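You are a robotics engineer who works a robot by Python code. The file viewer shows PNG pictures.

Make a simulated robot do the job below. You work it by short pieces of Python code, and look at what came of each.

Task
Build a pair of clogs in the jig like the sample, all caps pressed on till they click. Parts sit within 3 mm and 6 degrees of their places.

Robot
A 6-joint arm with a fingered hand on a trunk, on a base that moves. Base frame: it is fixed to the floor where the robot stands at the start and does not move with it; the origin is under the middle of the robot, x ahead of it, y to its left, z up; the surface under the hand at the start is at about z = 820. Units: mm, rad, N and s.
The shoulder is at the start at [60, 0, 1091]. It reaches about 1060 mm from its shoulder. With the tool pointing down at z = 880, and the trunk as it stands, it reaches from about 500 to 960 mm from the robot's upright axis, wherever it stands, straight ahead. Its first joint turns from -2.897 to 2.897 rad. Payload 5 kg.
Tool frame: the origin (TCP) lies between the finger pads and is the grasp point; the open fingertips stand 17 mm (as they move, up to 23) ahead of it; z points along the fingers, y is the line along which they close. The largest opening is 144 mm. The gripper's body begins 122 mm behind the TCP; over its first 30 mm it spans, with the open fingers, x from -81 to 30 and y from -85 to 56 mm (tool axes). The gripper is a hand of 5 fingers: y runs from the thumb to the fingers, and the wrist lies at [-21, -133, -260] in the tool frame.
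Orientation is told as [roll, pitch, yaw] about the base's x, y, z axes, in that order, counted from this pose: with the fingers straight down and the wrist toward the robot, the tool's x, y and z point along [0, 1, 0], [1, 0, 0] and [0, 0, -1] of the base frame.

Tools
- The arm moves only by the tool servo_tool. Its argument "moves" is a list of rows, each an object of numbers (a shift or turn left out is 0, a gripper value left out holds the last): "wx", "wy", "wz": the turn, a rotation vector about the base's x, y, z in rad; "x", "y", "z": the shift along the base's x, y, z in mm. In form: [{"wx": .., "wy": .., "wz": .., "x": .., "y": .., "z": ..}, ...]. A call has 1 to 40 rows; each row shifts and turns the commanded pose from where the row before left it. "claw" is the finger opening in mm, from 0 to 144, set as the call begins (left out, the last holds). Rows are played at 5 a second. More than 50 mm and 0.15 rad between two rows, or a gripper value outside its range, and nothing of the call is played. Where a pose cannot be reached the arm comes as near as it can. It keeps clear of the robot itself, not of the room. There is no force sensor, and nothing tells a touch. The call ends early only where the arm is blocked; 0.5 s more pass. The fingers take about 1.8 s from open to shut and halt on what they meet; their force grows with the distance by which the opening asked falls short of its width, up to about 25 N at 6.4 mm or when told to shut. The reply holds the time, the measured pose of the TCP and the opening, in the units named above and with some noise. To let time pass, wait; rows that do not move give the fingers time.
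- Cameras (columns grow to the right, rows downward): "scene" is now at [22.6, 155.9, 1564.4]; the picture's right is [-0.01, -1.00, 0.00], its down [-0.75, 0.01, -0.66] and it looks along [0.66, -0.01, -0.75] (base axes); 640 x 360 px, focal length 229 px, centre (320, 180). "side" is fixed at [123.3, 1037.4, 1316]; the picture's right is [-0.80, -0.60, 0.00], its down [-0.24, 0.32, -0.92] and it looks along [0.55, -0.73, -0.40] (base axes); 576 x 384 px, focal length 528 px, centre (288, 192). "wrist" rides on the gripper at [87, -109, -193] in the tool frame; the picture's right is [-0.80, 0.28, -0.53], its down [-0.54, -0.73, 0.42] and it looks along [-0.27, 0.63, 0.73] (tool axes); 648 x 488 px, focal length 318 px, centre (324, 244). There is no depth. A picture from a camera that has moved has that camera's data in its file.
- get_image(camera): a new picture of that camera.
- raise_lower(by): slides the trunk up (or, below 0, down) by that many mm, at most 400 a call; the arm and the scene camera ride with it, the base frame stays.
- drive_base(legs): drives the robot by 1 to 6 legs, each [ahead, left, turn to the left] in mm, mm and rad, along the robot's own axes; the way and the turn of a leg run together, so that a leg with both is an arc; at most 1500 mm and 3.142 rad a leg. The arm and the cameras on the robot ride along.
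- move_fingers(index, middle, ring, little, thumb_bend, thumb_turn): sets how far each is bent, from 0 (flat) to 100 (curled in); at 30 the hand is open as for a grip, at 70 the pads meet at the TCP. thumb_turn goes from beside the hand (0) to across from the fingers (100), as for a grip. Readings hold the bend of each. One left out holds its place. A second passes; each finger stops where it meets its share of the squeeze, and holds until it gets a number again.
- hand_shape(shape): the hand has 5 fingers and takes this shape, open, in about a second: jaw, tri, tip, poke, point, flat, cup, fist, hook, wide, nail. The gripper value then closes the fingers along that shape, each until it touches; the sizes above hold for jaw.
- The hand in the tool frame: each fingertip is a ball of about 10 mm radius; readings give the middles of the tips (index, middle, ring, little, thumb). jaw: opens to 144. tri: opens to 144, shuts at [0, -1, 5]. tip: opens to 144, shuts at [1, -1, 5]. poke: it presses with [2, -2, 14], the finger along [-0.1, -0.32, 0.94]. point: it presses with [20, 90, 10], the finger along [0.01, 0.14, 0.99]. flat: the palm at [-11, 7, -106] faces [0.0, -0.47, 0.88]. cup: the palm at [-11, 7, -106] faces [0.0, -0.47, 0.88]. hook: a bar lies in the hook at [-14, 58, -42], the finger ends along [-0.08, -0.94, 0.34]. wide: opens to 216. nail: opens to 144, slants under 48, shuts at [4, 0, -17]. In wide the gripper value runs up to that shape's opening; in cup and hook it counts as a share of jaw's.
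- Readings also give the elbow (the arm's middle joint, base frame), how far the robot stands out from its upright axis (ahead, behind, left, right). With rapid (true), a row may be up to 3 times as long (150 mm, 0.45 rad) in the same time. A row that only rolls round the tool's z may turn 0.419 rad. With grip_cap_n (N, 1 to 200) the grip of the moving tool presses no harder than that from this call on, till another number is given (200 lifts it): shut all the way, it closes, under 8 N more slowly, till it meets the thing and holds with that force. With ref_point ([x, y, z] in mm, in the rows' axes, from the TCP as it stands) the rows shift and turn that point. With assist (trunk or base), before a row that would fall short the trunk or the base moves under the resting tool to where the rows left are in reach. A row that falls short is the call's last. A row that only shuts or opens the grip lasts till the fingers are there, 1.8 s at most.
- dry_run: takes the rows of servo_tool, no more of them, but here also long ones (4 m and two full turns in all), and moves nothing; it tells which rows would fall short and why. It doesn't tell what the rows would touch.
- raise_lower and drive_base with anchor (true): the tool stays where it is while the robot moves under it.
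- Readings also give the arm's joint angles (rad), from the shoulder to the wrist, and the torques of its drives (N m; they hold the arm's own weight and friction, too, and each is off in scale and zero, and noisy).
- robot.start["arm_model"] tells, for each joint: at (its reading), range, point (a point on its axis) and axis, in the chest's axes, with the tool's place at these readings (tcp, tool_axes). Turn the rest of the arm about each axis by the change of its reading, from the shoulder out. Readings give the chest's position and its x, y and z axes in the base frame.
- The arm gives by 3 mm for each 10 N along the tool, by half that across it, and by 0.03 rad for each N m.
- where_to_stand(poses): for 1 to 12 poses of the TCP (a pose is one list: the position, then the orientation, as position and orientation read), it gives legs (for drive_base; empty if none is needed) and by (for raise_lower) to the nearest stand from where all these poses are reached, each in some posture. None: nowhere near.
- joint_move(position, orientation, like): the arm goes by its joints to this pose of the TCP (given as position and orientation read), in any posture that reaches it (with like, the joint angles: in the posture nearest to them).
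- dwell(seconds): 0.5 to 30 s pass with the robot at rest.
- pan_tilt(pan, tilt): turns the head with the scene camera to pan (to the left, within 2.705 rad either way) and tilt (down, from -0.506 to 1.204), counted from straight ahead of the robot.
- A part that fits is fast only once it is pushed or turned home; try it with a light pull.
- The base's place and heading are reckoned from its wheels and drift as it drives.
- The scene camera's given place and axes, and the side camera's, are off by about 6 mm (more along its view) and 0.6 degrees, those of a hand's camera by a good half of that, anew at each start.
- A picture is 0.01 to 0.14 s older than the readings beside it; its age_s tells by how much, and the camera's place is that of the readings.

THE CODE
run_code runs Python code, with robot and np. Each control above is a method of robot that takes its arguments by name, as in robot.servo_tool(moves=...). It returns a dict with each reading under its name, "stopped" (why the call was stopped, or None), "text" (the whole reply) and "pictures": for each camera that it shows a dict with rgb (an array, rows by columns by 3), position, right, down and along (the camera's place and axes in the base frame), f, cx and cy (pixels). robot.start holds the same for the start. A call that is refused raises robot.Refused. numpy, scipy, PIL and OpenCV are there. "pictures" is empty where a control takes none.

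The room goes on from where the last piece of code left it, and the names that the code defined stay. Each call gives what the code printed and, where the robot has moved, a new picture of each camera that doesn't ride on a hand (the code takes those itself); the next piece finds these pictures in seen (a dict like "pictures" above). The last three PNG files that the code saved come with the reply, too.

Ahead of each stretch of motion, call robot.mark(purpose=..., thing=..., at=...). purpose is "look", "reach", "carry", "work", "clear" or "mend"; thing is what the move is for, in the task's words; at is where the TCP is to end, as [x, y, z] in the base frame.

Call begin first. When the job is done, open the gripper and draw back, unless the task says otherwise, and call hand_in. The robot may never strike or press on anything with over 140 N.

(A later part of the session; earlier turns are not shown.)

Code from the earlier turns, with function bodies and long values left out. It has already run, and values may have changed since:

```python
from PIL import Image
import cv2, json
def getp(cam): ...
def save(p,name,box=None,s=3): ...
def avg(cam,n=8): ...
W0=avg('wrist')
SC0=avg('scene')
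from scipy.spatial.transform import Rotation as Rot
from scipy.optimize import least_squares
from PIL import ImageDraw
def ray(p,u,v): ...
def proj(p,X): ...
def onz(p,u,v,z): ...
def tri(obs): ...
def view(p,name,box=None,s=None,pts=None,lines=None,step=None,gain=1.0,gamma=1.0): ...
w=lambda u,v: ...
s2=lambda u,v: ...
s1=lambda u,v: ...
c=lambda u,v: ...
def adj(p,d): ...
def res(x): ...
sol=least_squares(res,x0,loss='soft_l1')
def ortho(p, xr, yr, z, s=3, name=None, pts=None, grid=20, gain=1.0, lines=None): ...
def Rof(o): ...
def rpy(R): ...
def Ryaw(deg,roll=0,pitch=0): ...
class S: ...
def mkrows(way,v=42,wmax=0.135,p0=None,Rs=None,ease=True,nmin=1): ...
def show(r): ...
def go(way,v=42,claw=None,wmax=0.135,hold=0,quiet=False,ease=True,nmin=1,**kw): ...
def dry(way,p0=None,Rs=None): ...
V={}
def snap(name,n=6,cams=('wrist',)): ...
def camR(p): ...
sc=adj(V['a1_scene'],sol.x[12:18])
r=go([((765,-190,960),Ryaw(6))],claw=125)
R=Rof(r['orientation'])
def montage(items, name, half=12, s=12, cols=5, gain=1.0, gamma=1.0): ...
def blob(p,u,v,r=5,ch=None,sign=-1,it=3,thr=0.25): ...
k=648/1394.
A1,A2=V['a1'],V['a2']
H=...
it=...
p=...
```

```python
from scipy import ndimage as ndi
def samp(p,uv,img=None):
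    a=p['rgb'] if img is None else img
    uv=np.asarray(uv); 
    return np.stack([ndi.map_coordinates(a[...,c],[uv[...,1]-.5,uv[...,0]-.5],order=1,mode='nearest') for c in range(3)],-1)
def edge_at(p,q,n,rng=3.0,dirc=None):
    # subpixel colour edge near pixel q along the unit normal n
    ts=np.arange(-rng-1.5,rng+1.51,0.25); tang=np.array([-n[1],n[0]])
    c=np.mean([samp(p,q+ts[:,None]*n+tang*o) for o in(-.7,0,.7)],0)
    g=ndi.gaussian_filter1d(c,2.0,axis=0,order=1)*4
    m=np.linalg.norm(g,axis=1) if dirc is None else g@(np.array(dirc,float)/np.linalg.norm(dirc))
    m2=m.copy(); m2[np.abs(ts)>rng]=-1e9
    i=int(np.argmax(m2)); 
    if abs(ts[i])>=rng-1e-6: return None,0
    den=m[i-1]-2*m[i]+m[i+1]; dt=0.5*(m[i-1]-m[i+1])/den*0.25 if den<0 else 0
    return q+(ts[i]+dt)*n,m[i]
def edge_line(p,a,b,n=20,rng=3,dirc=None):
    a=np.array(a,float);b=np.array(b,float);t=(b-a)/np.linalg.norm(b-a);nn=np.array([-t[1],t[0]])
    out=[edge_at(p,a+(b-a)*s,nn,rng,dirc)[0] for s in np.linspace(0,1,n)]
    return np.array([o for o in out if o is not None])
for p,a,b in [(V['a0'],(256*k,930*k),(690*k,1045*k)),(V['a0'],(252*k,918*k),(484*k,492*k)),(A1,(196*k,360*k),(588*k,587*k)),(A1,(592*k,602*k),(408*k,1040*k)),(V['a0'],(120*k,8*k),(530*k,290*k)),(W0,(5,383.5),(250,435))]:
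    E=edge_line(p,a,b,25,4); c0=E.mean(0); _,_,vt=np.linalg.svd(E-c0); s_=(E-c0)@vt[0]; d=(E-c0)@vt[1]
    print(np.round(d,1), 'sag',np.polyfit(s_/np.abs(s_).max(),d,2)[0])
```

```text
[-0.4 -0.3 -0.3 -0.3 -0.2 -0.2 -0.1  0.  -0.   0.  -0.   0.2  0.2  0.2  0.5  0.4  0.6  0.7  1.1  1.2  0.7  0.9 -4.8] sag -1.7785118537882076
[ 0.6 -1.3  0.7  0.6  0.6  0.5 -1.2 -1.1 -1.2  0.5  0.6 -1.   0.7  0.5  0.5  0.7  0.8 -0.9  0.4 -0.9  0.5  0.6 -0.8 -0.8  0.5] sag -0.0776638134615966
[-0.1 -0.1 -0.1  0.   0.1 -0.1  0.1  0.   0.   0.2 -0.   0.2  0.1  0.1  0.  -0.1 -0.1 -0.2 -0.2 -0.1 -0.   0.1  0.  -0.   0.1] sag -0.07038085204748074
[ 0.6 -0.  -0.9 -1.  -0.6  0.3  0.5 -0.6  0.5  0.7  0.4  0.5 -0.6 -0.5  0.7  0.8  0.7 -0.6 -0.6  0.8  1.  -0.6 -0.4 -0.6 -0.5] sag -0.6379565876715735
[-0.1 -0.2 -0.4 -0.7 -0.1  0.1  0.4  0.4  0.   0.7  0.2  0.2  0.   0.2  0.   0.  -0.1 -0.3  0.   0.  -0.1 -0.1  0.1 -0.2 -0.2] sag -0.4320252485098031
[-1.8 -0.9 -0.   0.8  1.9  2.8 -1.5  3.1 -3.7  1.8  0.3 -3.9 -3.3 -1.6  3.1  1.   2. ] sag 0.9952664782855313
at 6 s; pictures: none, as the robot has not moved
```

```python
V['W0']=W0; V['side']=V['a0_side']; V['SC0']=SC0
for n,p in V.items(): p['cam']='side' if 'side' in n else ('scene' if ('scene' in n or n=='SC0') else 'wrist'); p['name']=n
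OBS={}
def ob(f,vn,uv,sg=0.25): OBS.setdefault(f,{})[vn]=(np.array(uv,float),sg)
for n,d in H.items():
    for vn,uv in d.items(): ob(n,vn,uv,0.12)
for n,(u,v) in {'i1_hl':(908,820),'i1_tl':(960,846),'i1_hr':(906,901),'i1_tr':(961,942)}.items(): ob(n,'a0',blob(V['a0'],u*k,v*k,3),0.15)
for n,(u,v) in {'i1_hr':(425.3,376.5),'i1_tr':(449,395)}.items(): ob(n,'W0',blob(W0,u,v,3),0.2)
ks=185/1400
for n,(u,v) in {'i1_hl':(917,327),'i1_tl':(985,275),'i1_hr':(1085,358),'i1_tr':(1183,313),'i2_hl':(452,237),'i2_tl':(496,184)}.items(): ob(n,'side',blob(V['side'],265+u*ks,115+v*ks,2),0.35)
def corner(p,c,a,b,lo=4,hi=40,rng=2.5,dirc=None):
    c=np.array(c,float); L=[]
    for e in (a,b):
        t=np.array(e,float)-c; ln=np.linalg.norm(t); t/=ln
        E=edge_line(p,c+t*lo,c+t*min(hi,ln),16,rng,dirc)
        for _ in range(2):
            c0=E.mean(0); vt=np.linalg.svd(E-c0)[2]; d=np.abs((E-c0)@vt[1]); E=E[d<=max(np.percentile(d,80),0.1)]
        L.append((c0,vt[1]))
    return np.linalg.solve(np.array([L[0][1],L[1][1]]),[L[0][1]@L[0][0],L[1][1]@L[1][0]])
K=lambda u,v:np.array([u*k,v*k])
ob('jFL','a0',corner(V['a0'],K(489,482),K(765,631),K(248,926)),0.3)
ob('jFL','a1',corner(A1,K(187,356),K(595,591),K(0,510)),0.2)
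ob('jFR','a1',corner(A1,K(596,591),K(187,356),K(404,1048)),0.3)
ob('jFR','a2',corner(A2,K(246,449),K(0,297),K(0,668)),0.4)
ob('jFL','W0',corner(W0,(248,196),(365,265),(158.5,364)),0.3)
ob('jNL','W0',corner(W0,(158.5,364),(248,196),(278,406)),0.4)
ob('jNL','a0',corner(V['a0'],K(247,926),K(489,482),K(695,1048)),0.4)
# flower and strap holes
for f,d in {'fw1':{'W0':(142.5,112),'a0':K(236,289),'side':(178.4,246.8)},'fw2':{'W0':(182.5,202),'a0':K(327,508),'side':(270.2,235.4)},'fp1':{'W0':(75.5,95),'a0':K(67,254),'side':(165.7,272.5)},
 'w1h':{'W0':(192.5,143.5),'a0':K(360,360),'a1':K(13,186),'side':(207.8,230.2)},'w2h':{'W0':(89,150),'a0':K(95,389),'side':(222.5,270.2)},
 'b1a':{'W0':(121,252),'a0':K(163,643),'side':(313.6,260.5)},'b1b':{'W0':(144.3,216.5),'a0':K(229,547)},'b2a':{'W0':(98.5,232.5),'a0':K(108,594),'side':(297.7,267.3)},'b2b':{'W0':(37,217),'side':(286.4,286.8)}}.items():
    for vn,uv in d.items():
        if f[0]=='b': q=uv; sg=0.5
        else: q=blob(V[vn],*uv,r=2.6 if vn!='a1' else 4.5); sg=0.3
        ob(f,vn,q,sg)
for vn,uv,r_ in (('a1',K(675,339),7),('a2',K(416,119),11),('side',(256,135),4),('a2_scene',(340.5,133.7),2.5)): ob('s38',vn,blob(V[vn],*uv,r=r_,ch=[0,1,0],sign=1),0.35)
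for vn,uv,r_ in (('a1',K(732,590),8),('a2',K(494,484),11),('side',(319.8,154.7),4.5)): ob('i2_38',vn,blob(V[vn],*uv,r=r_,ch=[0,1,0],sign=1),0.35)
for vn,uv,r_ in (('a2',K(232,859),19),('side',(388.8,168.8),4.5),('a1_scene',(385.8,193.6),2.8)): ob('i1_38',vn,blob(V[vn],*uv,r=r_,ch=[0,1,0],sign=1),0.35)
for vn,uv,r_ in (('W0',(236,325),18),('a0',K(448,811),21)): ob('LEFT',vn,blob(V[vn],*uv,r=r_,ch=[1,0,0],sign=1),0.3)
ob('boxN','a1',K(660,493),0.5); ob('boxN','a2',K(415,354),0.5)
# sole pin bases
for f,a2,sd in (('s1_tr',(238.2,280.8),(628,256)),('s1_hr',(289.0,310.0),(699,209)),('s1_tl',(198.4,347.3),(825,294)),('s1_hl',(265.1,365.7),(859,239)),('s2_tr',(304.3,170.3),(155,164)),('s2_hr',(336.5,202.3),(269,127)),('s2_tl',(284.7,203.6),(325,196)),('s2_hl',(323.5,232.3),(411,156))):
    ob(f,'a2',a2,0.3); ob(f,'side',(265+sd[0]*ks,115+sd[1]*ks),0.4)
for f,a2,sd in (('s1_tr_t',(243.4,275.6),(628,214)),('s1_hr_t',(295.5,306.0),(699,167)),('s1_tl_t',(202.6,343.3),(825,252)),('s1_hl_t',(271.4,363.4),(859,198)),('s2_tl_t',(289.5,197.5),(325,159))):
    ob(f,'a2',a2,0.4); ob(f,'side',(265+sd[0]*ks,115+sd[1]*ks),0.5)
ZG={'jig':['jFL','jFR','jNL','LEFT'],'ins':['i1_hl','i1_hr','i1_tl','i1_tr','i2_hl','i2_tl','i2_tr','i1_38','i2_38'],'fl':['fw1','fw2','fp1'],'tab':['w1h','w2h','b1a','b1b','b2a','b2b'],
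'sole':['s1_tr','s1_hr','s1_tl','s1_hl','s2_tr','s2_hr','s2_tl','s2_hl'],'pt':['s1_tr_t','s1_hr_t','s1_tl_t','s1_hl_t','s2_tl_t']}
def adjc(p,m,d=None):
    # m: mount correction in camera axes (shift, turn); d: per-picture pose correction in base axes
    q=dict(p); C=camR(p); pos=p['position']+C@m[:3]; C=C@Rot.from_rotvec(m[3:]).as_matrix()
    if d is not None: pos=pos+d[:3]; C=Rot.from_rotvec(d[3:]).as_matrix()@C
    q['position']=pos; q['right'],q['down'],q['along']=C.T; return q
MNT={'wrist':np.zeros(6),'side':np.zeros(6),'scene':np.zeros(6)}; DV={}; PT={}; ZV={}
SIGV={'W0':(2,0.003),'SC0':(2,0.003)}
def cam(vn): p=V[vn]; return adjc(p,MNT[p['cam']],DV.get(vn))
def BA(verbose=True,thr=2.5):
    fs=list(OBS); vs=sorted({v for f in fs for v in OBS[f]}); zs=list(ZG); f2z={f:z for z in zs for f in ZG[z]}
    for f in fs:
        if f not in PT:
            o=[(cam(v),*OBS[f][v][0]) for v in OBS[f]]
            PT[f]=tri(o)[0] if len(o)>1 else onz(*o[0],ZV.get(f2z.get(f),835))
    ms=['wrist','side','scene']
    x0=np.concatenate([MNT[m] for m in ms]+[DV.get(v,np.zeros(6)) for v in vs]+[PT[f] for f in fs]+[[np.mean([PT[f][2] for f in ZG[z] if f in PT]) for z in zs]])
    byv={v:[(j,OBS[f][v]) for j,f in enumerate(fs) if v in OBS[f]] for v in vs}
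    byv={v:(np.array([j for j,_ in L]),np.array([o[0] for _,o in L]),np.array([o[1] for _,o in L])) for v,L in byv.items()}
    o1=18;o2=o1+6*len(vs);o3=o2+3*len(fs)
    zi=np.array([j for j,f in enumerate(fs) if f in f2z]); zz=np.array([zs.index(f2z[fs[j]]) for j in zi])
    def res(x):
        X=x[o2:o3].reshape(-1,3); r=[]
        for i,v in enumerate(vs):
            mi=ms.index(V[v]['cam']); d=x[o1+6*i:o1+6*i+6]; q=adjc(V[v],x[6*mi:6*mi+6],d); J,U,Sg=byv[v]
            r.append(((proj(q,X[J])-U)/Sg[:,None]).ravel())
            sp,sr=SIGV.get(v,(0.01,1e-5) if V[v]['cam']=='side' else (0.6,0.0012)); r.append(d[:3]/sp); r.append(d[3:]/sr)
        for i,s in enumerate((0.55,1.2,1.2)): r.append(x[6*i:6*i+3]/(4*s)); r.append(x[6*i+3:6*i+6]/(0.007*s))
        r.append((X[zi,2]-x[o3:][zz])/0.15)
        return np.concatenate(r)
    s=least_squares(res,x0,loss='soft_l1',f_scale=1.5,x_scale='jac'); x=s.x
    for i,m in enumerate(ms): MNT[m]=x[6*i:6*i+6]
    for i,v in enumerate(vs): DV[v]=x[o1+6*i:o1+6*i+6]
    for j,f in enumerate(fs): PT[f]=x[o2+3*j:o2+3*j+3]
    for i,z in enumerate(zs): ZV[z]=x[o3+i]
    cov=np.linalg.pinv(s.jac.T@s.jac); sd=np.sqrt(np.diag(cov)); u=np.array([1,1,1,57.3,57.3,57.3])
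    print('cost',s.cost,'n',len(s.fun)-len(x))
    for i,m in enumerate(ms): print(m,MNT[m]*u,'+-',sd[6*i:6*i+6]*u)
    if verbose:
        for v in vs: print(v,DV[v]*u)
    print({z:round(ZV[z],1) for z in zs})
    for f in fs:
        for v,(uv,sg) in OBS[f].items():
            e=proj(cam(v),PT[f])-uv
            if np.linalg.norm(e)/sg>thr: print('  out',f,v,e)
BA()
for f in PT: print(f,PT[f],end='; ')
```

```text
cost 17.793181808762842 n 104
wrist [-0.4   0.78 -0.69  0.05 -0.21 -0.03] +- [2.04 2.07 2.09 0.13 0.13 0.13]
side [-0.37 -1.91  1.44 -0.32  0.17 -0.2 ] +- [3.   3.1  3.21 0.12 0.13 0.12]
scene [-1.83 -1.6   2.69  0.17 -0.3   0.06] +- [4.49 4.33 4.64 0.27 0.28 0.36]
W0 [ 0.01 -1.92 -0.4   0.05  0.08  0.03]
a0 [-0.2   0.3   0.45  0.   -0.02  0.02]
a1 [ 0.41 -0.02 -0.65  0.   -0.   -0.  ]
a1_scene [ 0.09  0.1   0.03  0.02 -0.02  0.02]
a2 [-0.26 -0.13  0.16 -0.    0.02 -0.01]
a2_scene [-0.04 -0.07 -0.04 -0.01  0.01 -0.02]
side [ 0. -0.  0.  0.  0. -0.]
{'jig': np.float64(835.3), 'ins': np.float64(835.9), 'fl': np.float64(833.2), 'tab': np.float64(828.1), 'sole': np.float64(853.6), 'pt': np.float64(868.7)}
  out jNL W0 [1.03 0.01]
i1_hl [ 708.06 -176.33  835.86]; i1_hr [ 645.55 -181.88  835.87]; i1_tl [ 711.96 -239.39  835.87]; i1_tr [ 637.97 -245.89  835.88]; i2_hl [ 891.37 -157.91  835.87]; i2_tl [ 910.53 -219.62  835.88]; i2_tr [ 835.87 -226.04  835.87]; jFL [771.33 269.84 835.26]; jFR [794.67   0.92 835.29]; jNL [474.95 242.   835.27]; fw1 [792.26 479.33 833.22]; fw2 [686.4  342.17 833.22]; fp1 [744.67 551.26 833.21]; w1h [802.37 393.3  828.12]; w2h [679.27 481.83 828.1 ]; b1a [573.52 359.84 828.11]; b1b [635.64 369.24 828.11]; b2a [582.38 396.   828.11]; b2b [561.52 455.38 828.11]; s38 [961.36  55.51 908.07]; i2_38 [859.77 -90.36 835.89]; i1_38 [ 663.87 -109.91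  835.87]; LEFT [559.59 183.57 835.28]; boxN [907.35  -7.84 821.93]; s1_tr [ 800.42 -134.93  853.62]; s1_hr [ 807.81 -197.12  853.62]; s1_tl [ 726.65 -141.39  853.63]; s1_hl [ 745.55 -203.01  853.62]; s2_tr [ 998.56 -117.63  853.63]; s2_hr [ 991.2  -181.6   853.63]; s2_tl [ 924.76 -124.43  853.63]; s2_hl [ 928.84 -187.15  853.62]; s1_tr_t [ 800.58 -134.96  868.69]; s1_hr_t [ 807.95 -197.04  868.7 ]; s1_tl_t [ 727.06 -140.94  868.7 ]; s1_hl_t [ 745.48 -202.83  868.69]; s2_tl_t [ 923.99 -123.95  868.69];
at 6 s; pictures: none, as the robot has not moved
```

```python
def fit2d(A,B):
    A=np.array(A)[:,:2];B=np.array(B)[:,:2];a=A-A.mean(0);b=B-B.mean(0)
    th=np.arctan2((a[:,0]*b[:,1]-a[:,1]*b[:,0]).sum(),(a*b).sum()); R=rot2(th); t=B.mean(0)-R@A.mean(0)
    return t,th,(A@R.T+t-B)
def rot2(th): return np.array([[np.cos(th),-np.sin(th)],[np.sin(th),np.cos(th)]])
def pins(side): # tl,tr,hl,hr ; side=+1 left, -1 right
    return np.array([[63,7.5*side+37.1],[63,7.5*side-37.1],[0,31.3],[0,-31.3]])
FR={}
for n,sd in (('s1',1),('s2',-1),('i1',-1),('i2',1)):
    ks_=[j for j,q in enumerate(('tl','tr','hl','hr')) if n+'_'+q in PT]
    t,th,e=fit2d(pins(sd)[ks_],[PT[n+'_'+('tl','tr','hl','hr')[j]] for j in ks_]); FR[n]=(t,th); print(n,t,np.degrees(th),e.ravel())
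def orthoF(p,fr,ur,vr,z,s=4):
    t,th=fr; us=ur[1]-(np.arange(int((ur[1]-ur[0])*s))+.5)/s; vs=vr[1]-(np.arange(int((vr[1]-vr[0])*s))+.5)/s
    UV=np.stack(np.broadcast_arrays(us[:,None],vs[None,:]),-1)@rot2(th).T+t
    X=np.concatenate([UV,np.full(UV.shape[:2]+(1,),z)],-1); uv=proj(p,X).astype(np.float32)-.5
    return cv2.remap(np.array(p['rgb'],np.float32),uv[...,0],uv[...,1],cv2.INTER_CUBIC)
def annot(a,ur,vr,s,lines=(),grid=20,gain=1):
    im=Image.fromarray(np.clip(a*gain,0,255).astype(np.uint8)); d=ImageDraw.Draw(im)
    for u in range(int(np.ceil(ur[0]/grid))*grid,int(ur[1]),grid): y=(ur[1]-u)*s; d.line([0,y,8,y],fill=(255,255,0)); d.text((10,y-5),str(u),fill=(255,255,0))
    for v in range(int(np.ceil(vr[0]/grid))*grid,int(vr[1]),grid): x=(vr[1]-v)*s; d.line([x,0,x,8],fill=(255,255,0)); d.text((x-6,10),str(v),fill=(255,255,0))
    for L in lines: d.line([((vr[1]-q[1])*s,(ur[1]-q[0])*s) for q in L],fill=(0,255,0))
    return im
def hcat(ims,name):
    M=Image.new('RGB',(sum(i.width+3 for i in ims),max(i.height for i in ims))); x=0
    for i in ims: M.paste(i,(x,0)); x+=i.width+3
    M.save(name)
ur=(-125,150);vr=(-62,62);s=3.0
hcat([annot(orthoF(cam(v),FR[n],ur,vr,z,s),ur,vr,s) for v,n,z in (('a2','s1',ZV['sole']),('a1','s1',ZV['sole']),('a2','i1',ZV['ins']),('a1','i1',ZV['ins']))],'o.png')
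th=np.arctan2(*(PT['jFL']-PT['jNL'])[1::-1]); print(np.degrees(th),np.degrees(np.arctan2(*(PT['jFL']-PT['jFR'])[1::-1])))
FR['jig']=(((PT['jFL']+PT['jFR'])/2)[:2],np.radians(5.1))
ur=(-305,5);vr=(-140,140);s=2.6
hcat([annot(orthoF(cam(v),FR['jig'],ur,vr,ZV['jig'],s),ur,vr,s,gain=1.5) for v in ('a0','a1')],'o2.png')
def circ(c,r,n=(0,0,1),m=36):
    n=np.array(n,float);n/=np.linalg.norm(n);a=np.cross(n,[0.3,0.5,0.81]);a/=np.linalg.norm(a);b=np.cross(n,a);t=np.linspace(0,2*np.pi,m+1)
    return np.array(c,float)+r*(np.cos(t)[:,None]*a+np.sin(t)[:,None]*b)
def ball(p,c,r): return proj(p,circ(c,r,np.array(c)-p['position']))
# tool pose from the picture's own camera data
CT=np.array([87.9,-109.5,-194.1]); RT=Rot.from_matrix([Rof(p['read']['orientation']).T@camR(p) for p in (V['a0'],A1,A2)]).mean().as_matrix()
def toolof(p):
    R=camR(p)@RT.T; return p['position']-R@CT,R
t_,R_=toolof(A2); c2=adjc(A2,MNT['wrist'])
view(A2,'w.png',(250,190,400,450),lines=[ball(c2,t_+R_@np.array(f),10) for f in A2['read']['fingertips']],gamma=0.7); print(A2['read']['fingertips'])
```

```text
s1 [ 776.68 -200.14] 95.18399587573252 [-0.07 -0.04  0.06  0.2  -0.03  0.04  0.05 -0.19]
s2 [ 959.99 -184.41] 95.24543823743427 [-0.01  0.05  0.08  0.03 -0.03 -0.12 -0.04  0.05]
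i1 [ 676.83 -179.16] -84.9142116840446 [-0.07  0.09  0.02  0.02 -0.05 -0.06  0.1  -0.06]
i2 [ 860.23 -160.69] -85.0069484730763 [-0.39  0.05  0.35  0.01  0.04 -0.06]
5.367542086980655 94.96024964064169
[[7.9, 73.2, 6.1], [-15.8, 72.8, 6.6], [-38.9, 73.8, -0.2], [-60.2, 71.6, -22.3], [-0.4, -72.8, 4.5]]
at 6 s; pictures: o.png, o2.png, w.png
```

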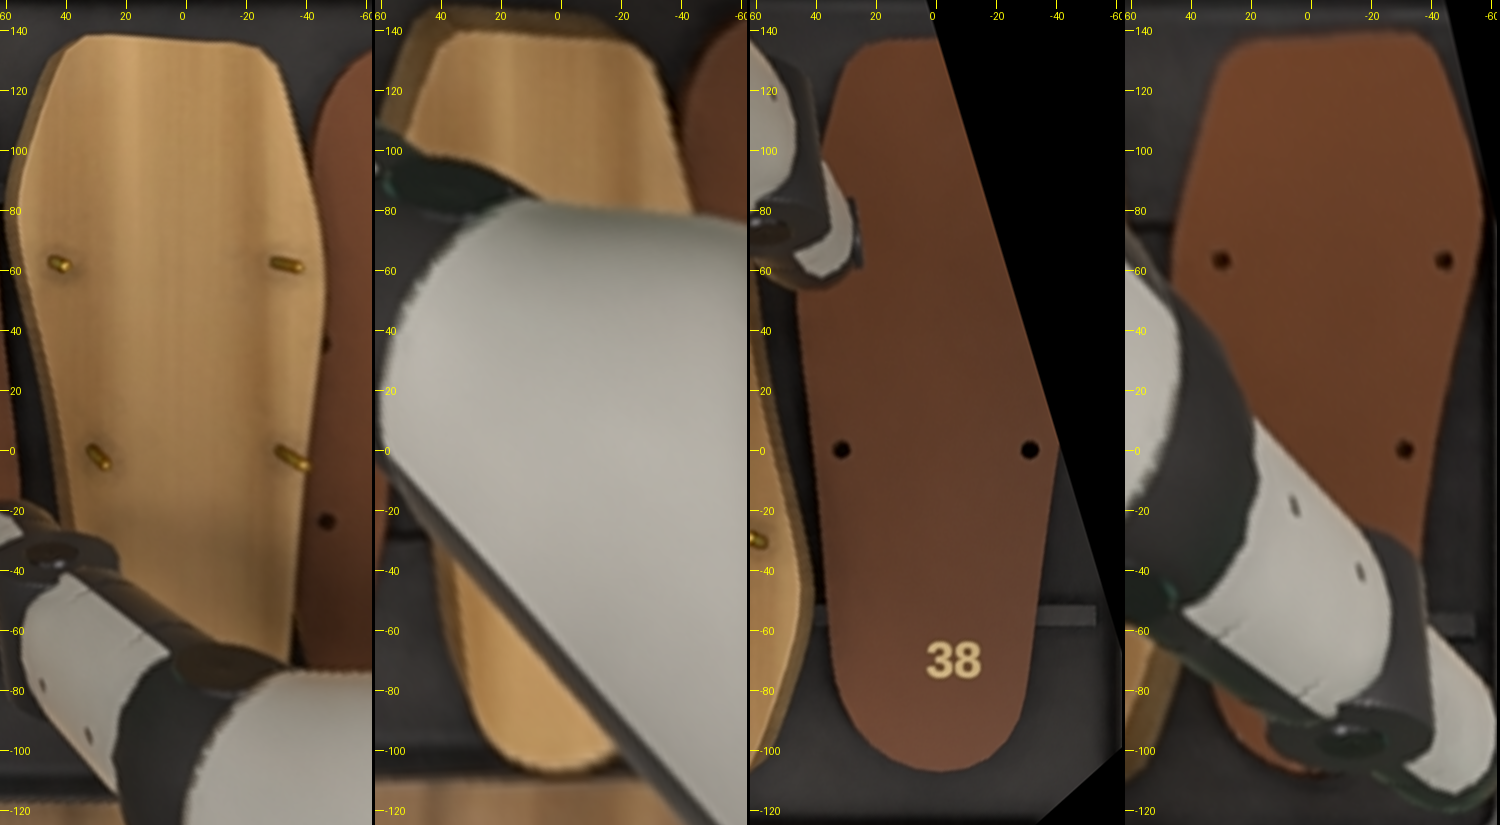

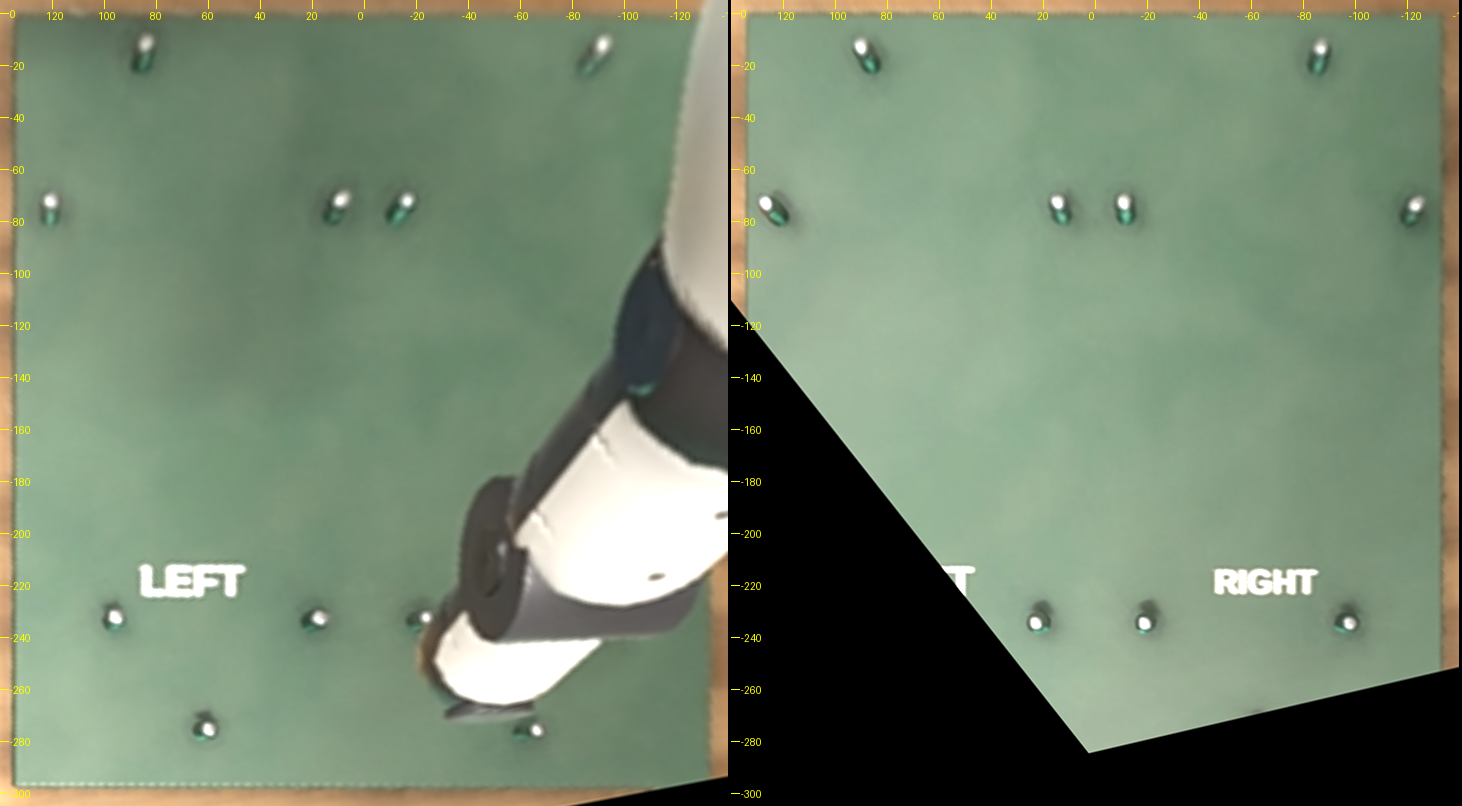

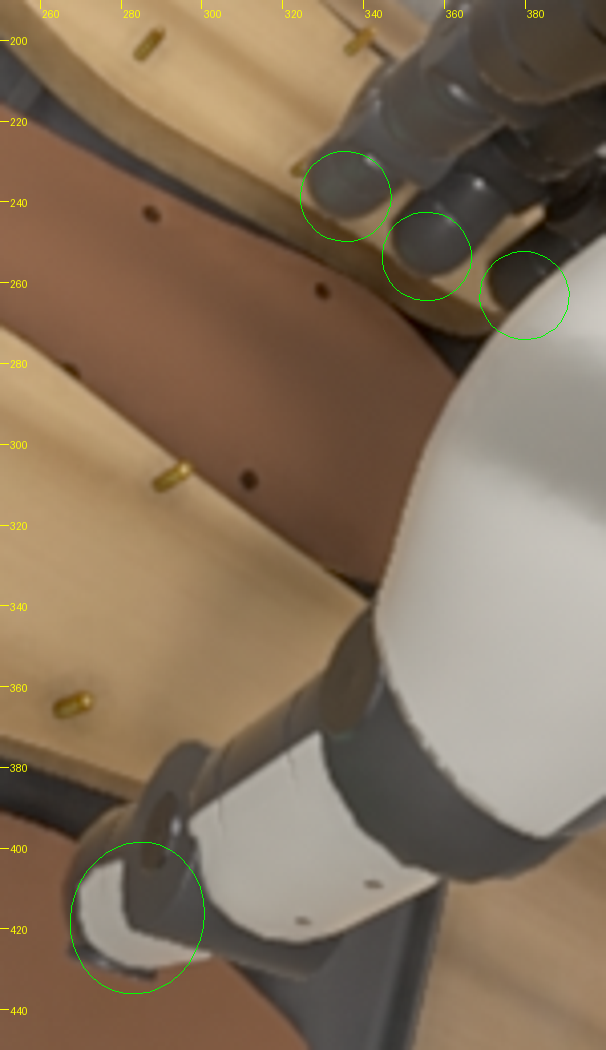

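```python
def reg(name):
    for n,p in V.items():
        if 'cam' not in p: p['cam']='side' if n.endswith('side') else ('scene' if n.endswith('scene') else 'wrist'); p['name']=n
_snap=snap
def snap(name,n=6,cams=('wrist','side','scene')):
    p=_snap(name,n,cams); reg(name); return p
def W(fr,u,v,z): t,th=fr; return np.r_[t+rot2(th)@[u,v],z]
g=W(FR['s1'],22,1.5,885); print(g)
robot.mark(purpose="reach",thing="left sole",at=[float(g[0]),float(g[1]),855])
r=go([(g,Ryaw(5.2))],claw=106,v=30)
p=snap('a3')
def tipsW(vn):
    p=V[vn]; t_,R_=toolof(p); return np.array([t_+R_@np.array(f) for f in p['read']['fingertips']])
def cside(vn): return adjc(V[vn+'_side'],MNT['side'])
print(tipsW('a3'))
c3=cam('a3')
view(p,'w.png',(100,150,450,488),lines=[ball(c3,f,10) for f in tipsW('a3')],pts=proj(c3,[PT[f] for f in PT]),gamma=0.7)
ims=[view(V[v+'_side'],None,(320,60,420,170),7,lines=[ball(cside(v),f,10) for f in tipsW(v)],gamma=0.7) for v in ('a2','a3')]
hcat(ims,'sd.png')
```

```text
[ 773.2  -178.37  885.  ]
t 7.2 pos [772.2, -177.6, 886.1] rpy [0.11 0.23 5.61] err [-1.   0.8  1.1] open 105.7 stopped None
[[ 835.73 -163.76  878.67]
 [ 837.5  -186.49  880.16]
 [ 840.69 -210.39  885.75]
 [ 844.73 -231.11  904.84]
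 [ 709.34 -183.51  881.64]]
at 7 s; pictures: scene, side, w.png, sd.png
```

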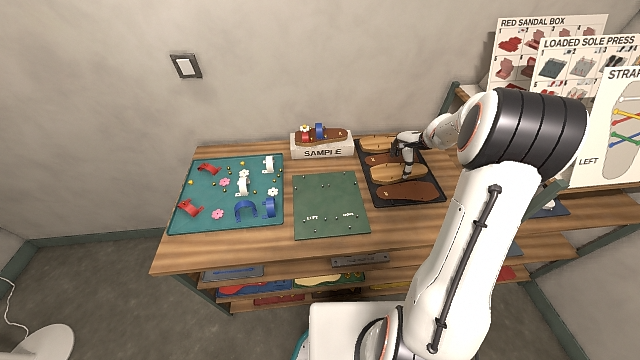

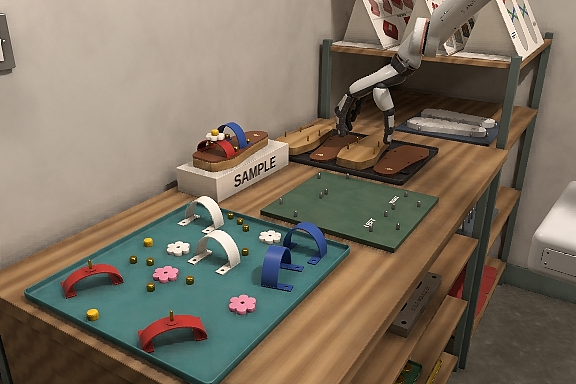

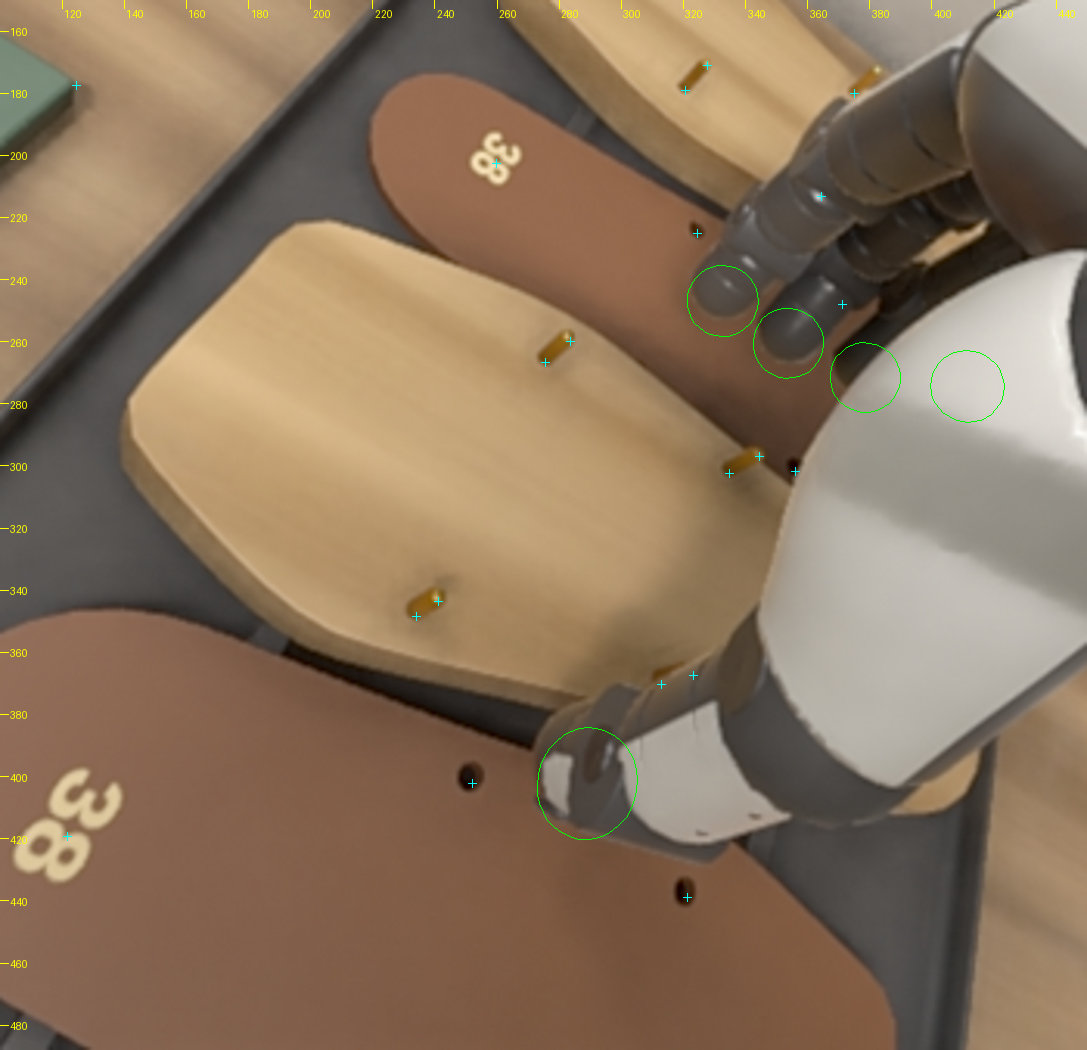

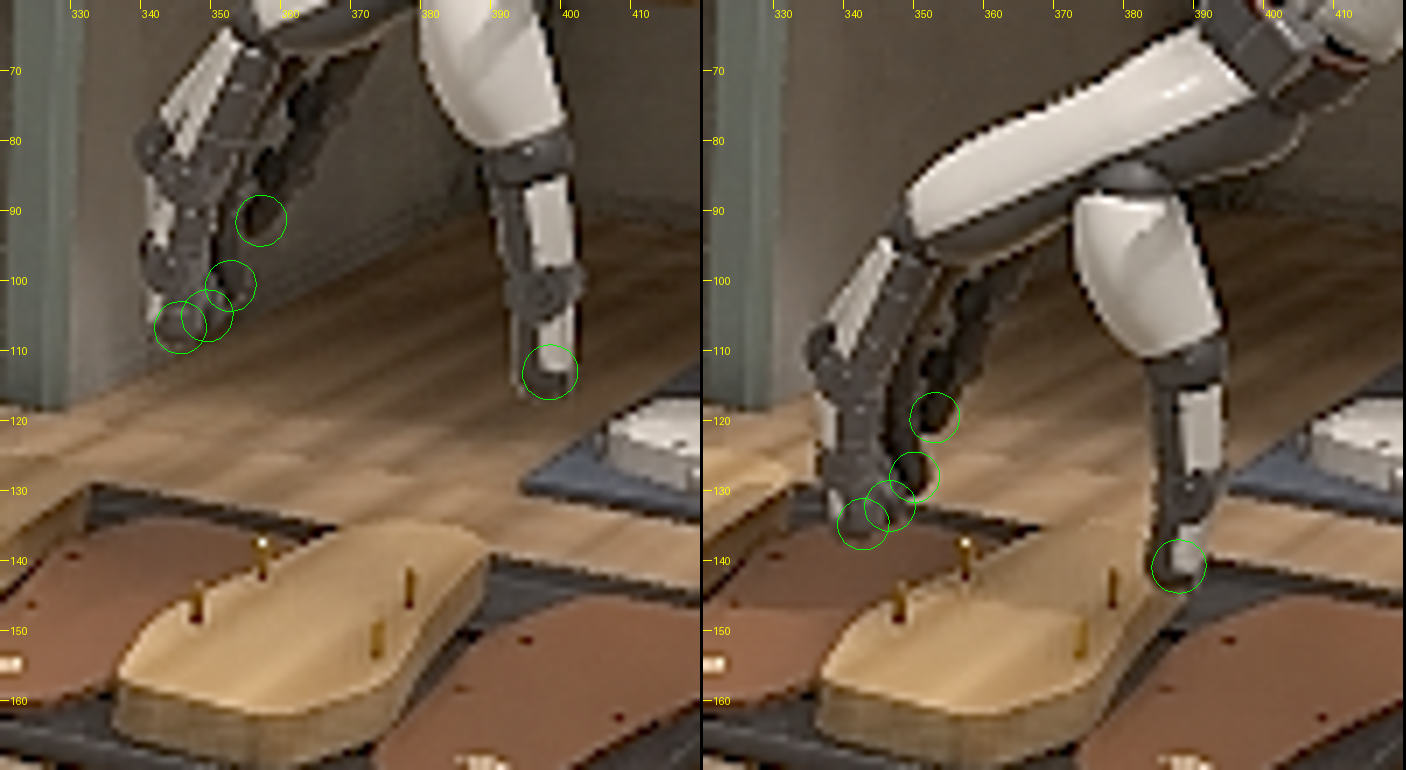

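```python
TOB=[]
def toolc(p,d=None):
    pos=p['position'];C=camR(p)
    if d is not None: pos=pos+d[:3]; C=Rot.from_rotvec(d[3:]).as_matrix()@C
    R=C@RT.T; return pos-R@CT,R
def tool(vn): return toolc(V[vn],DV.get(vn))
EXTRA=[]
def BA(verbose=True,thr=2.5):
    fs=list(OBS); vs=sorted({v for f in fs for v in OBS[f]}); zs=[z for z in ZG if any(f in OBS for f in ZG[z])]; f2z={f:z for z in zs for f in ZG[z]}
    for f in fs:
        if f not in PT:
            o=[(cam(v),*OBS[f][v][0]) for v in OBS[f]]
            PT[f]=tri(o)[0] if (len(o)>1 and f2z.get(f) not in ZV) else onz(*o[0],ZV.get(f2z.get(f),835))
    ms=['wrist','side','scene']
    x0=np.concatenate([MNT[m] for m in ms]+[DV.get(v,np.zeros(6)) for v in vs]+[PT[f] for f in fs]+[[np.mean([PT[f][2] for f in ZG[z] if f in PT]) for z in zs]])
    byv={v:[(j,OBS[f][v]) for j,f in enumerate(fs) if v in OBS[f]] for v in vs}
    byv={v:(np.array([j for j,_ in L]),np.array([o[0] for _,o in L]),np.array([o[1] for _,o in L])) for v,L in byv.items()}
    o1=18;o2=o1+6*len(vs);o3=o2+3*len(fs)
    zi=np.array([j for j,f in enumerate(fs) if f in f2z]); zz=np.array([zs.index(f2z[fs[j]]) for j in zi])
    def res(x):
        X=x[o2:o3].reshape(-1,3); r=[];Q={};D={}
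        for i,v in enumerate(vs):
            mi=ms.index(V[v]['cam']); d=x[o1+6*i:o1+6*i+6]; q=adjc(V[v],x[6*mi:6*mi+6],d); J,U,Sg=byv[v];Q[v]=q;D[v]=d
            r.append(((proj(q,X[J])-U)/Sg[:,None]).ravel())
            sp,sr=SIGV.get(v,(0.01,1e-5) if V[v]['cam']=='side' else (0.6,0.0012)); r.append(d[:3]/sp); r.append(d[3:]/sr)
        for i,s in enumerate((0.7,1.2,1.2)): r.append(x[6*i:6*i+3]/(4*s)); r.append(x[6*i+3:6*i+6]/(0.007*s))
        r.append((X[zi,2]-x[o3:][zz])/0.15)
        for wv,ov,f,uv,sg in TOB:
            t_,R_=toolc(V[wv],D.get(wv)); r.append((proj(Q[ov],t_+R_@f)-uv)/sg)
        for fn in EXTRA: r.append(np.atleast_1d(fn(dict(zip(zs,x[o3:])),dict(zip(fs,X)))))
        return np.concatenate(r)
    s=least_squares(res,x0,loss='soft_l1',f_scale=1.5,x_scale='jac'); x=s.x
    for i,m in enumerate(ms): MNT[m]=x[6*i:6*i+6]
    for i,v in enumerate(vs): DV[v]=x[o1+6*i:o1+6*i+6]
    for j,f in enumerate(fs): PT[f]=x[o2+3*j:o2+3*j+3]
    for i,z in enumerate(zs): ZV[z]=float(x[o3+i])
    cov=np.linalg.pinv(s.jac.T@s.jac); sd=np.sqrt(np.diag(cov)); u=np.array([1,1,1,57.3,57.3,57.3])
    print('cost',round(s.cost,1),'n',len(s.fun)-len(x))
    for i,m in enumerate(ms): print(m,MNT[m]*u,'+-',sd[6*i:6*i+6]*u)
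    if verbose:
        for v in vs:
            if V[v]['cam']=='wrist': print(v,DV[v]*u)
    print({z:(round(ZV[z],1),round(float(sd[o3+i]),1)) for i,z in enumerate(zs)})
    for f in fs:
        for v,(uv,sg) in OBS[f].items():
            e=proj(cam(v),PT[f])-uv
            if np.linalg.norm(e)/sg>thr: print('  out',f,v,e)
    print('tips',[np.round(proj(cam(ov),tool(wv)[0]+tool(wv)[1]@f)-uv,1).tolist() for wv,ov,f,uv,sg in TOB])
ft=lambda v,i:np.array(V[v]['read']['fingertips'][i])
TOB+=[('a2','a2',ft('a2',0),np.array([336,234.5]),1.5),('a2','a2',ft('a2',1),np.array([356.3,249.2]),1.5),('a3','a3',ft('a3',0),np.array([333.3,242.5]),1.5),('a3','a3',ft('a3',1),np.array([354,256.5]),1.5),
('a3','side',ft('a3',0),np.array([342.5,133.7]),0.7),('a3','side',ft('a3',4),np.array([387.7,140.2]),0.7),('a2','side',ft('a2',4),np.array([398,112.3]),0.7)]
A3=V['a3']
def auto(vn,f,r,sg=0.15,**kw):
    q=blob(V[vn],*proj(cam(vn),PT[f]),r=r,**kw); ob(f,vn,q,sg); return q
for f,r_ in (('i1_hl',7),('i1_tl',7),('i2_hl',4)): auto('a3',f,r_)
auto('a3','i2_38',13,0.35,ch=[0,1,0],sign=1); auto('a3','i1_38',26,0.4,ch=[0,1,0],sign=1)
ob('jFR','a3',corner(A3,(124,177),(100,162),(100,198)),0.4)
BA()
c3=cam('a3')
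montage([(A3,proj(c3,PT[f]),f,proj(c3,[PT[f],PT[f]+[0,0,15]])) for f in ('s1_tl','s1_tr','s1_hr','s2_tl')],'m.png',14,12,4)
```

```text
cost 21.3 n 130
wrist [-0.55  4.42  0.41  0.08 -0.27 -0.04] +- [0.88 0.85 1.44 0.12 0.12 0.14]
side [ 2.47 -0.58  2.02 -0.36  0.14 -0.22] +- [2.85 2.66 3.04 0.11 0.12 0.12]
scene [-1.54 -0.88  2.52  0.06 -0.24  0.09] +- [4.39 4.19 4.58 0.25 0.26 0.36]
W0 [ 0.11 -1.89 -0.2   0.05  0.07  0.03]
a0 [-0.11  0.36  0.65  0.   -0.04  0.01]
a1 [ 0.59  0.06 -0.62  0.02 -0.02 -0.01]
a2 [-0.09  0.23  0.12  0.02  0.   -0.04]
a3 [-0.36 -0.51 -0.09 -0.04  0.04  0.05]
{'jig': (832.9, 1.4), 'ins': (833.3, 1.2), 'fl': (830.9, 1.6), 'tab': (825.8, 1.5), 'sole': (851.0, 1.3), 'pt': (866.1, 1.3)}
  out jNL W0 [1.03 0.01]
tips [[0.1, 0.2], [-0.0, 0.5], [-0.1, 0.4], [0.3, 0.1], [-0.1, 0.4], [-0.2, -0.1], [-0.1, -0.0]]
at 7 s; pictures: m.png
```

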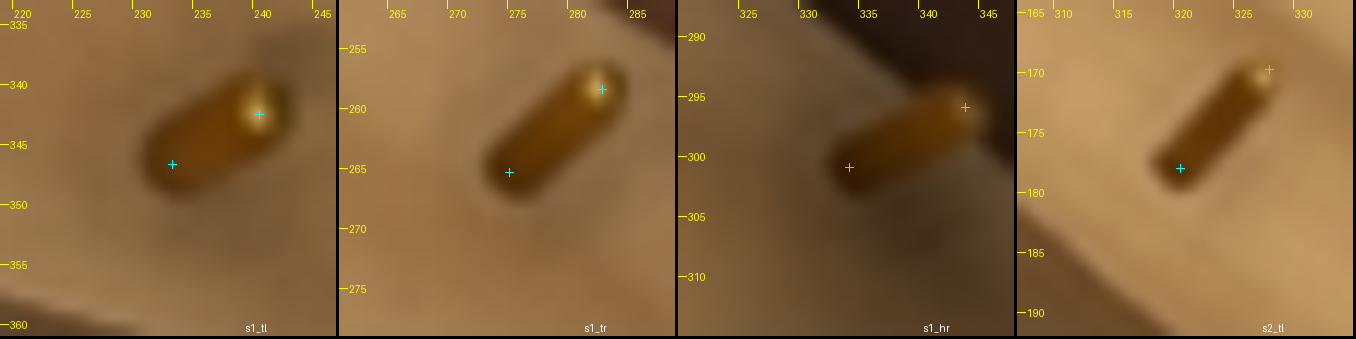

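```python
def frames():
    for n,sd in (('s1',1),('s2',-1),('i1',-1),('i2',1)):
        ks_=[j for j,q in enumerate(('tl','tr','hl','hr')) if n+'_'+q in PT]
        t,th,e=fit2d(pins(sd)[ks_],[PT[n+'_'+('tl','tr','hl','hr')[j]] for j in ks_]); FR[n]=(t,th); print(n,t,round(np.degrees(th),2),np.abs(e).max().round(2))
frames()
g=W(FR['s1'],22,1.5,851.7); print(g)
r=go([(g,Ryaw(5.2))],v=14)
r=go([(g,None)],claw=72,hold=4); print(r['fingertips'],r['bend'])
p=snap('a4')
robot.mark(purpose="carry",thing="left sole",at=[640,185,853])
r=go([(g+[0,0,45],None)],v=16); print(r['fingertips'])
p=snap('a5')
hcat([view(V['a4'],None,(100,150,450,488),2.2,gamma=0.7),view(V['a5'],None,(100,150,450,488),2.2,gamma=0.7)],'w.png')
view(V['a5_side'],'sd.png',(290,80,440,190))
```

```text
s1 [ 775.22 -201.78] 95.19 0.19
s2 [ 958.63 -185.98] 95.24 0.09
i1 [ 675.29 -180.72] -84.89 0.08
i2 [ 858.79 -162.26] -85.04 0.38
[ 771.73 -180.    851.7 ]
t 8.3 pos [772.1, -177.2, 852.9] rpy [0.11 0.23 5.61] err [0.4 2.8 1.2] open 105.7 stopped None
t 10.1 pos [772.0, -177.4, 853.2] rpy [0.11 0.23 5.61] err [0.3 2.6 1.5] open 81.6 stopped None
[[8.0, 54.2, 5.6], [-15.8, 50.9, 5.7], [-38.4, 48.6, 0.1], [-60.8, 50.1, -17.6], [-0.5, -50.7, 4.8]] [46.0, 47.0, 49.0, 50.0, 48.0, 100.0]
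t 11.4 pos [770.7, -179.9, 897.2] rpy [0.   0.17 5.5 ] err [-1.   0.1  0.5] open 80.5 stopped None
[[8.1, 53.6, 5.9], [-15.8, 50.9, 5.7], [-39.7, 48.0, 0.1], [-60.8, 50.1, -17.6], [1.3, -51.0, 4.1]]
at 11 s; pictures: scene, side, w.png, sd.png
```

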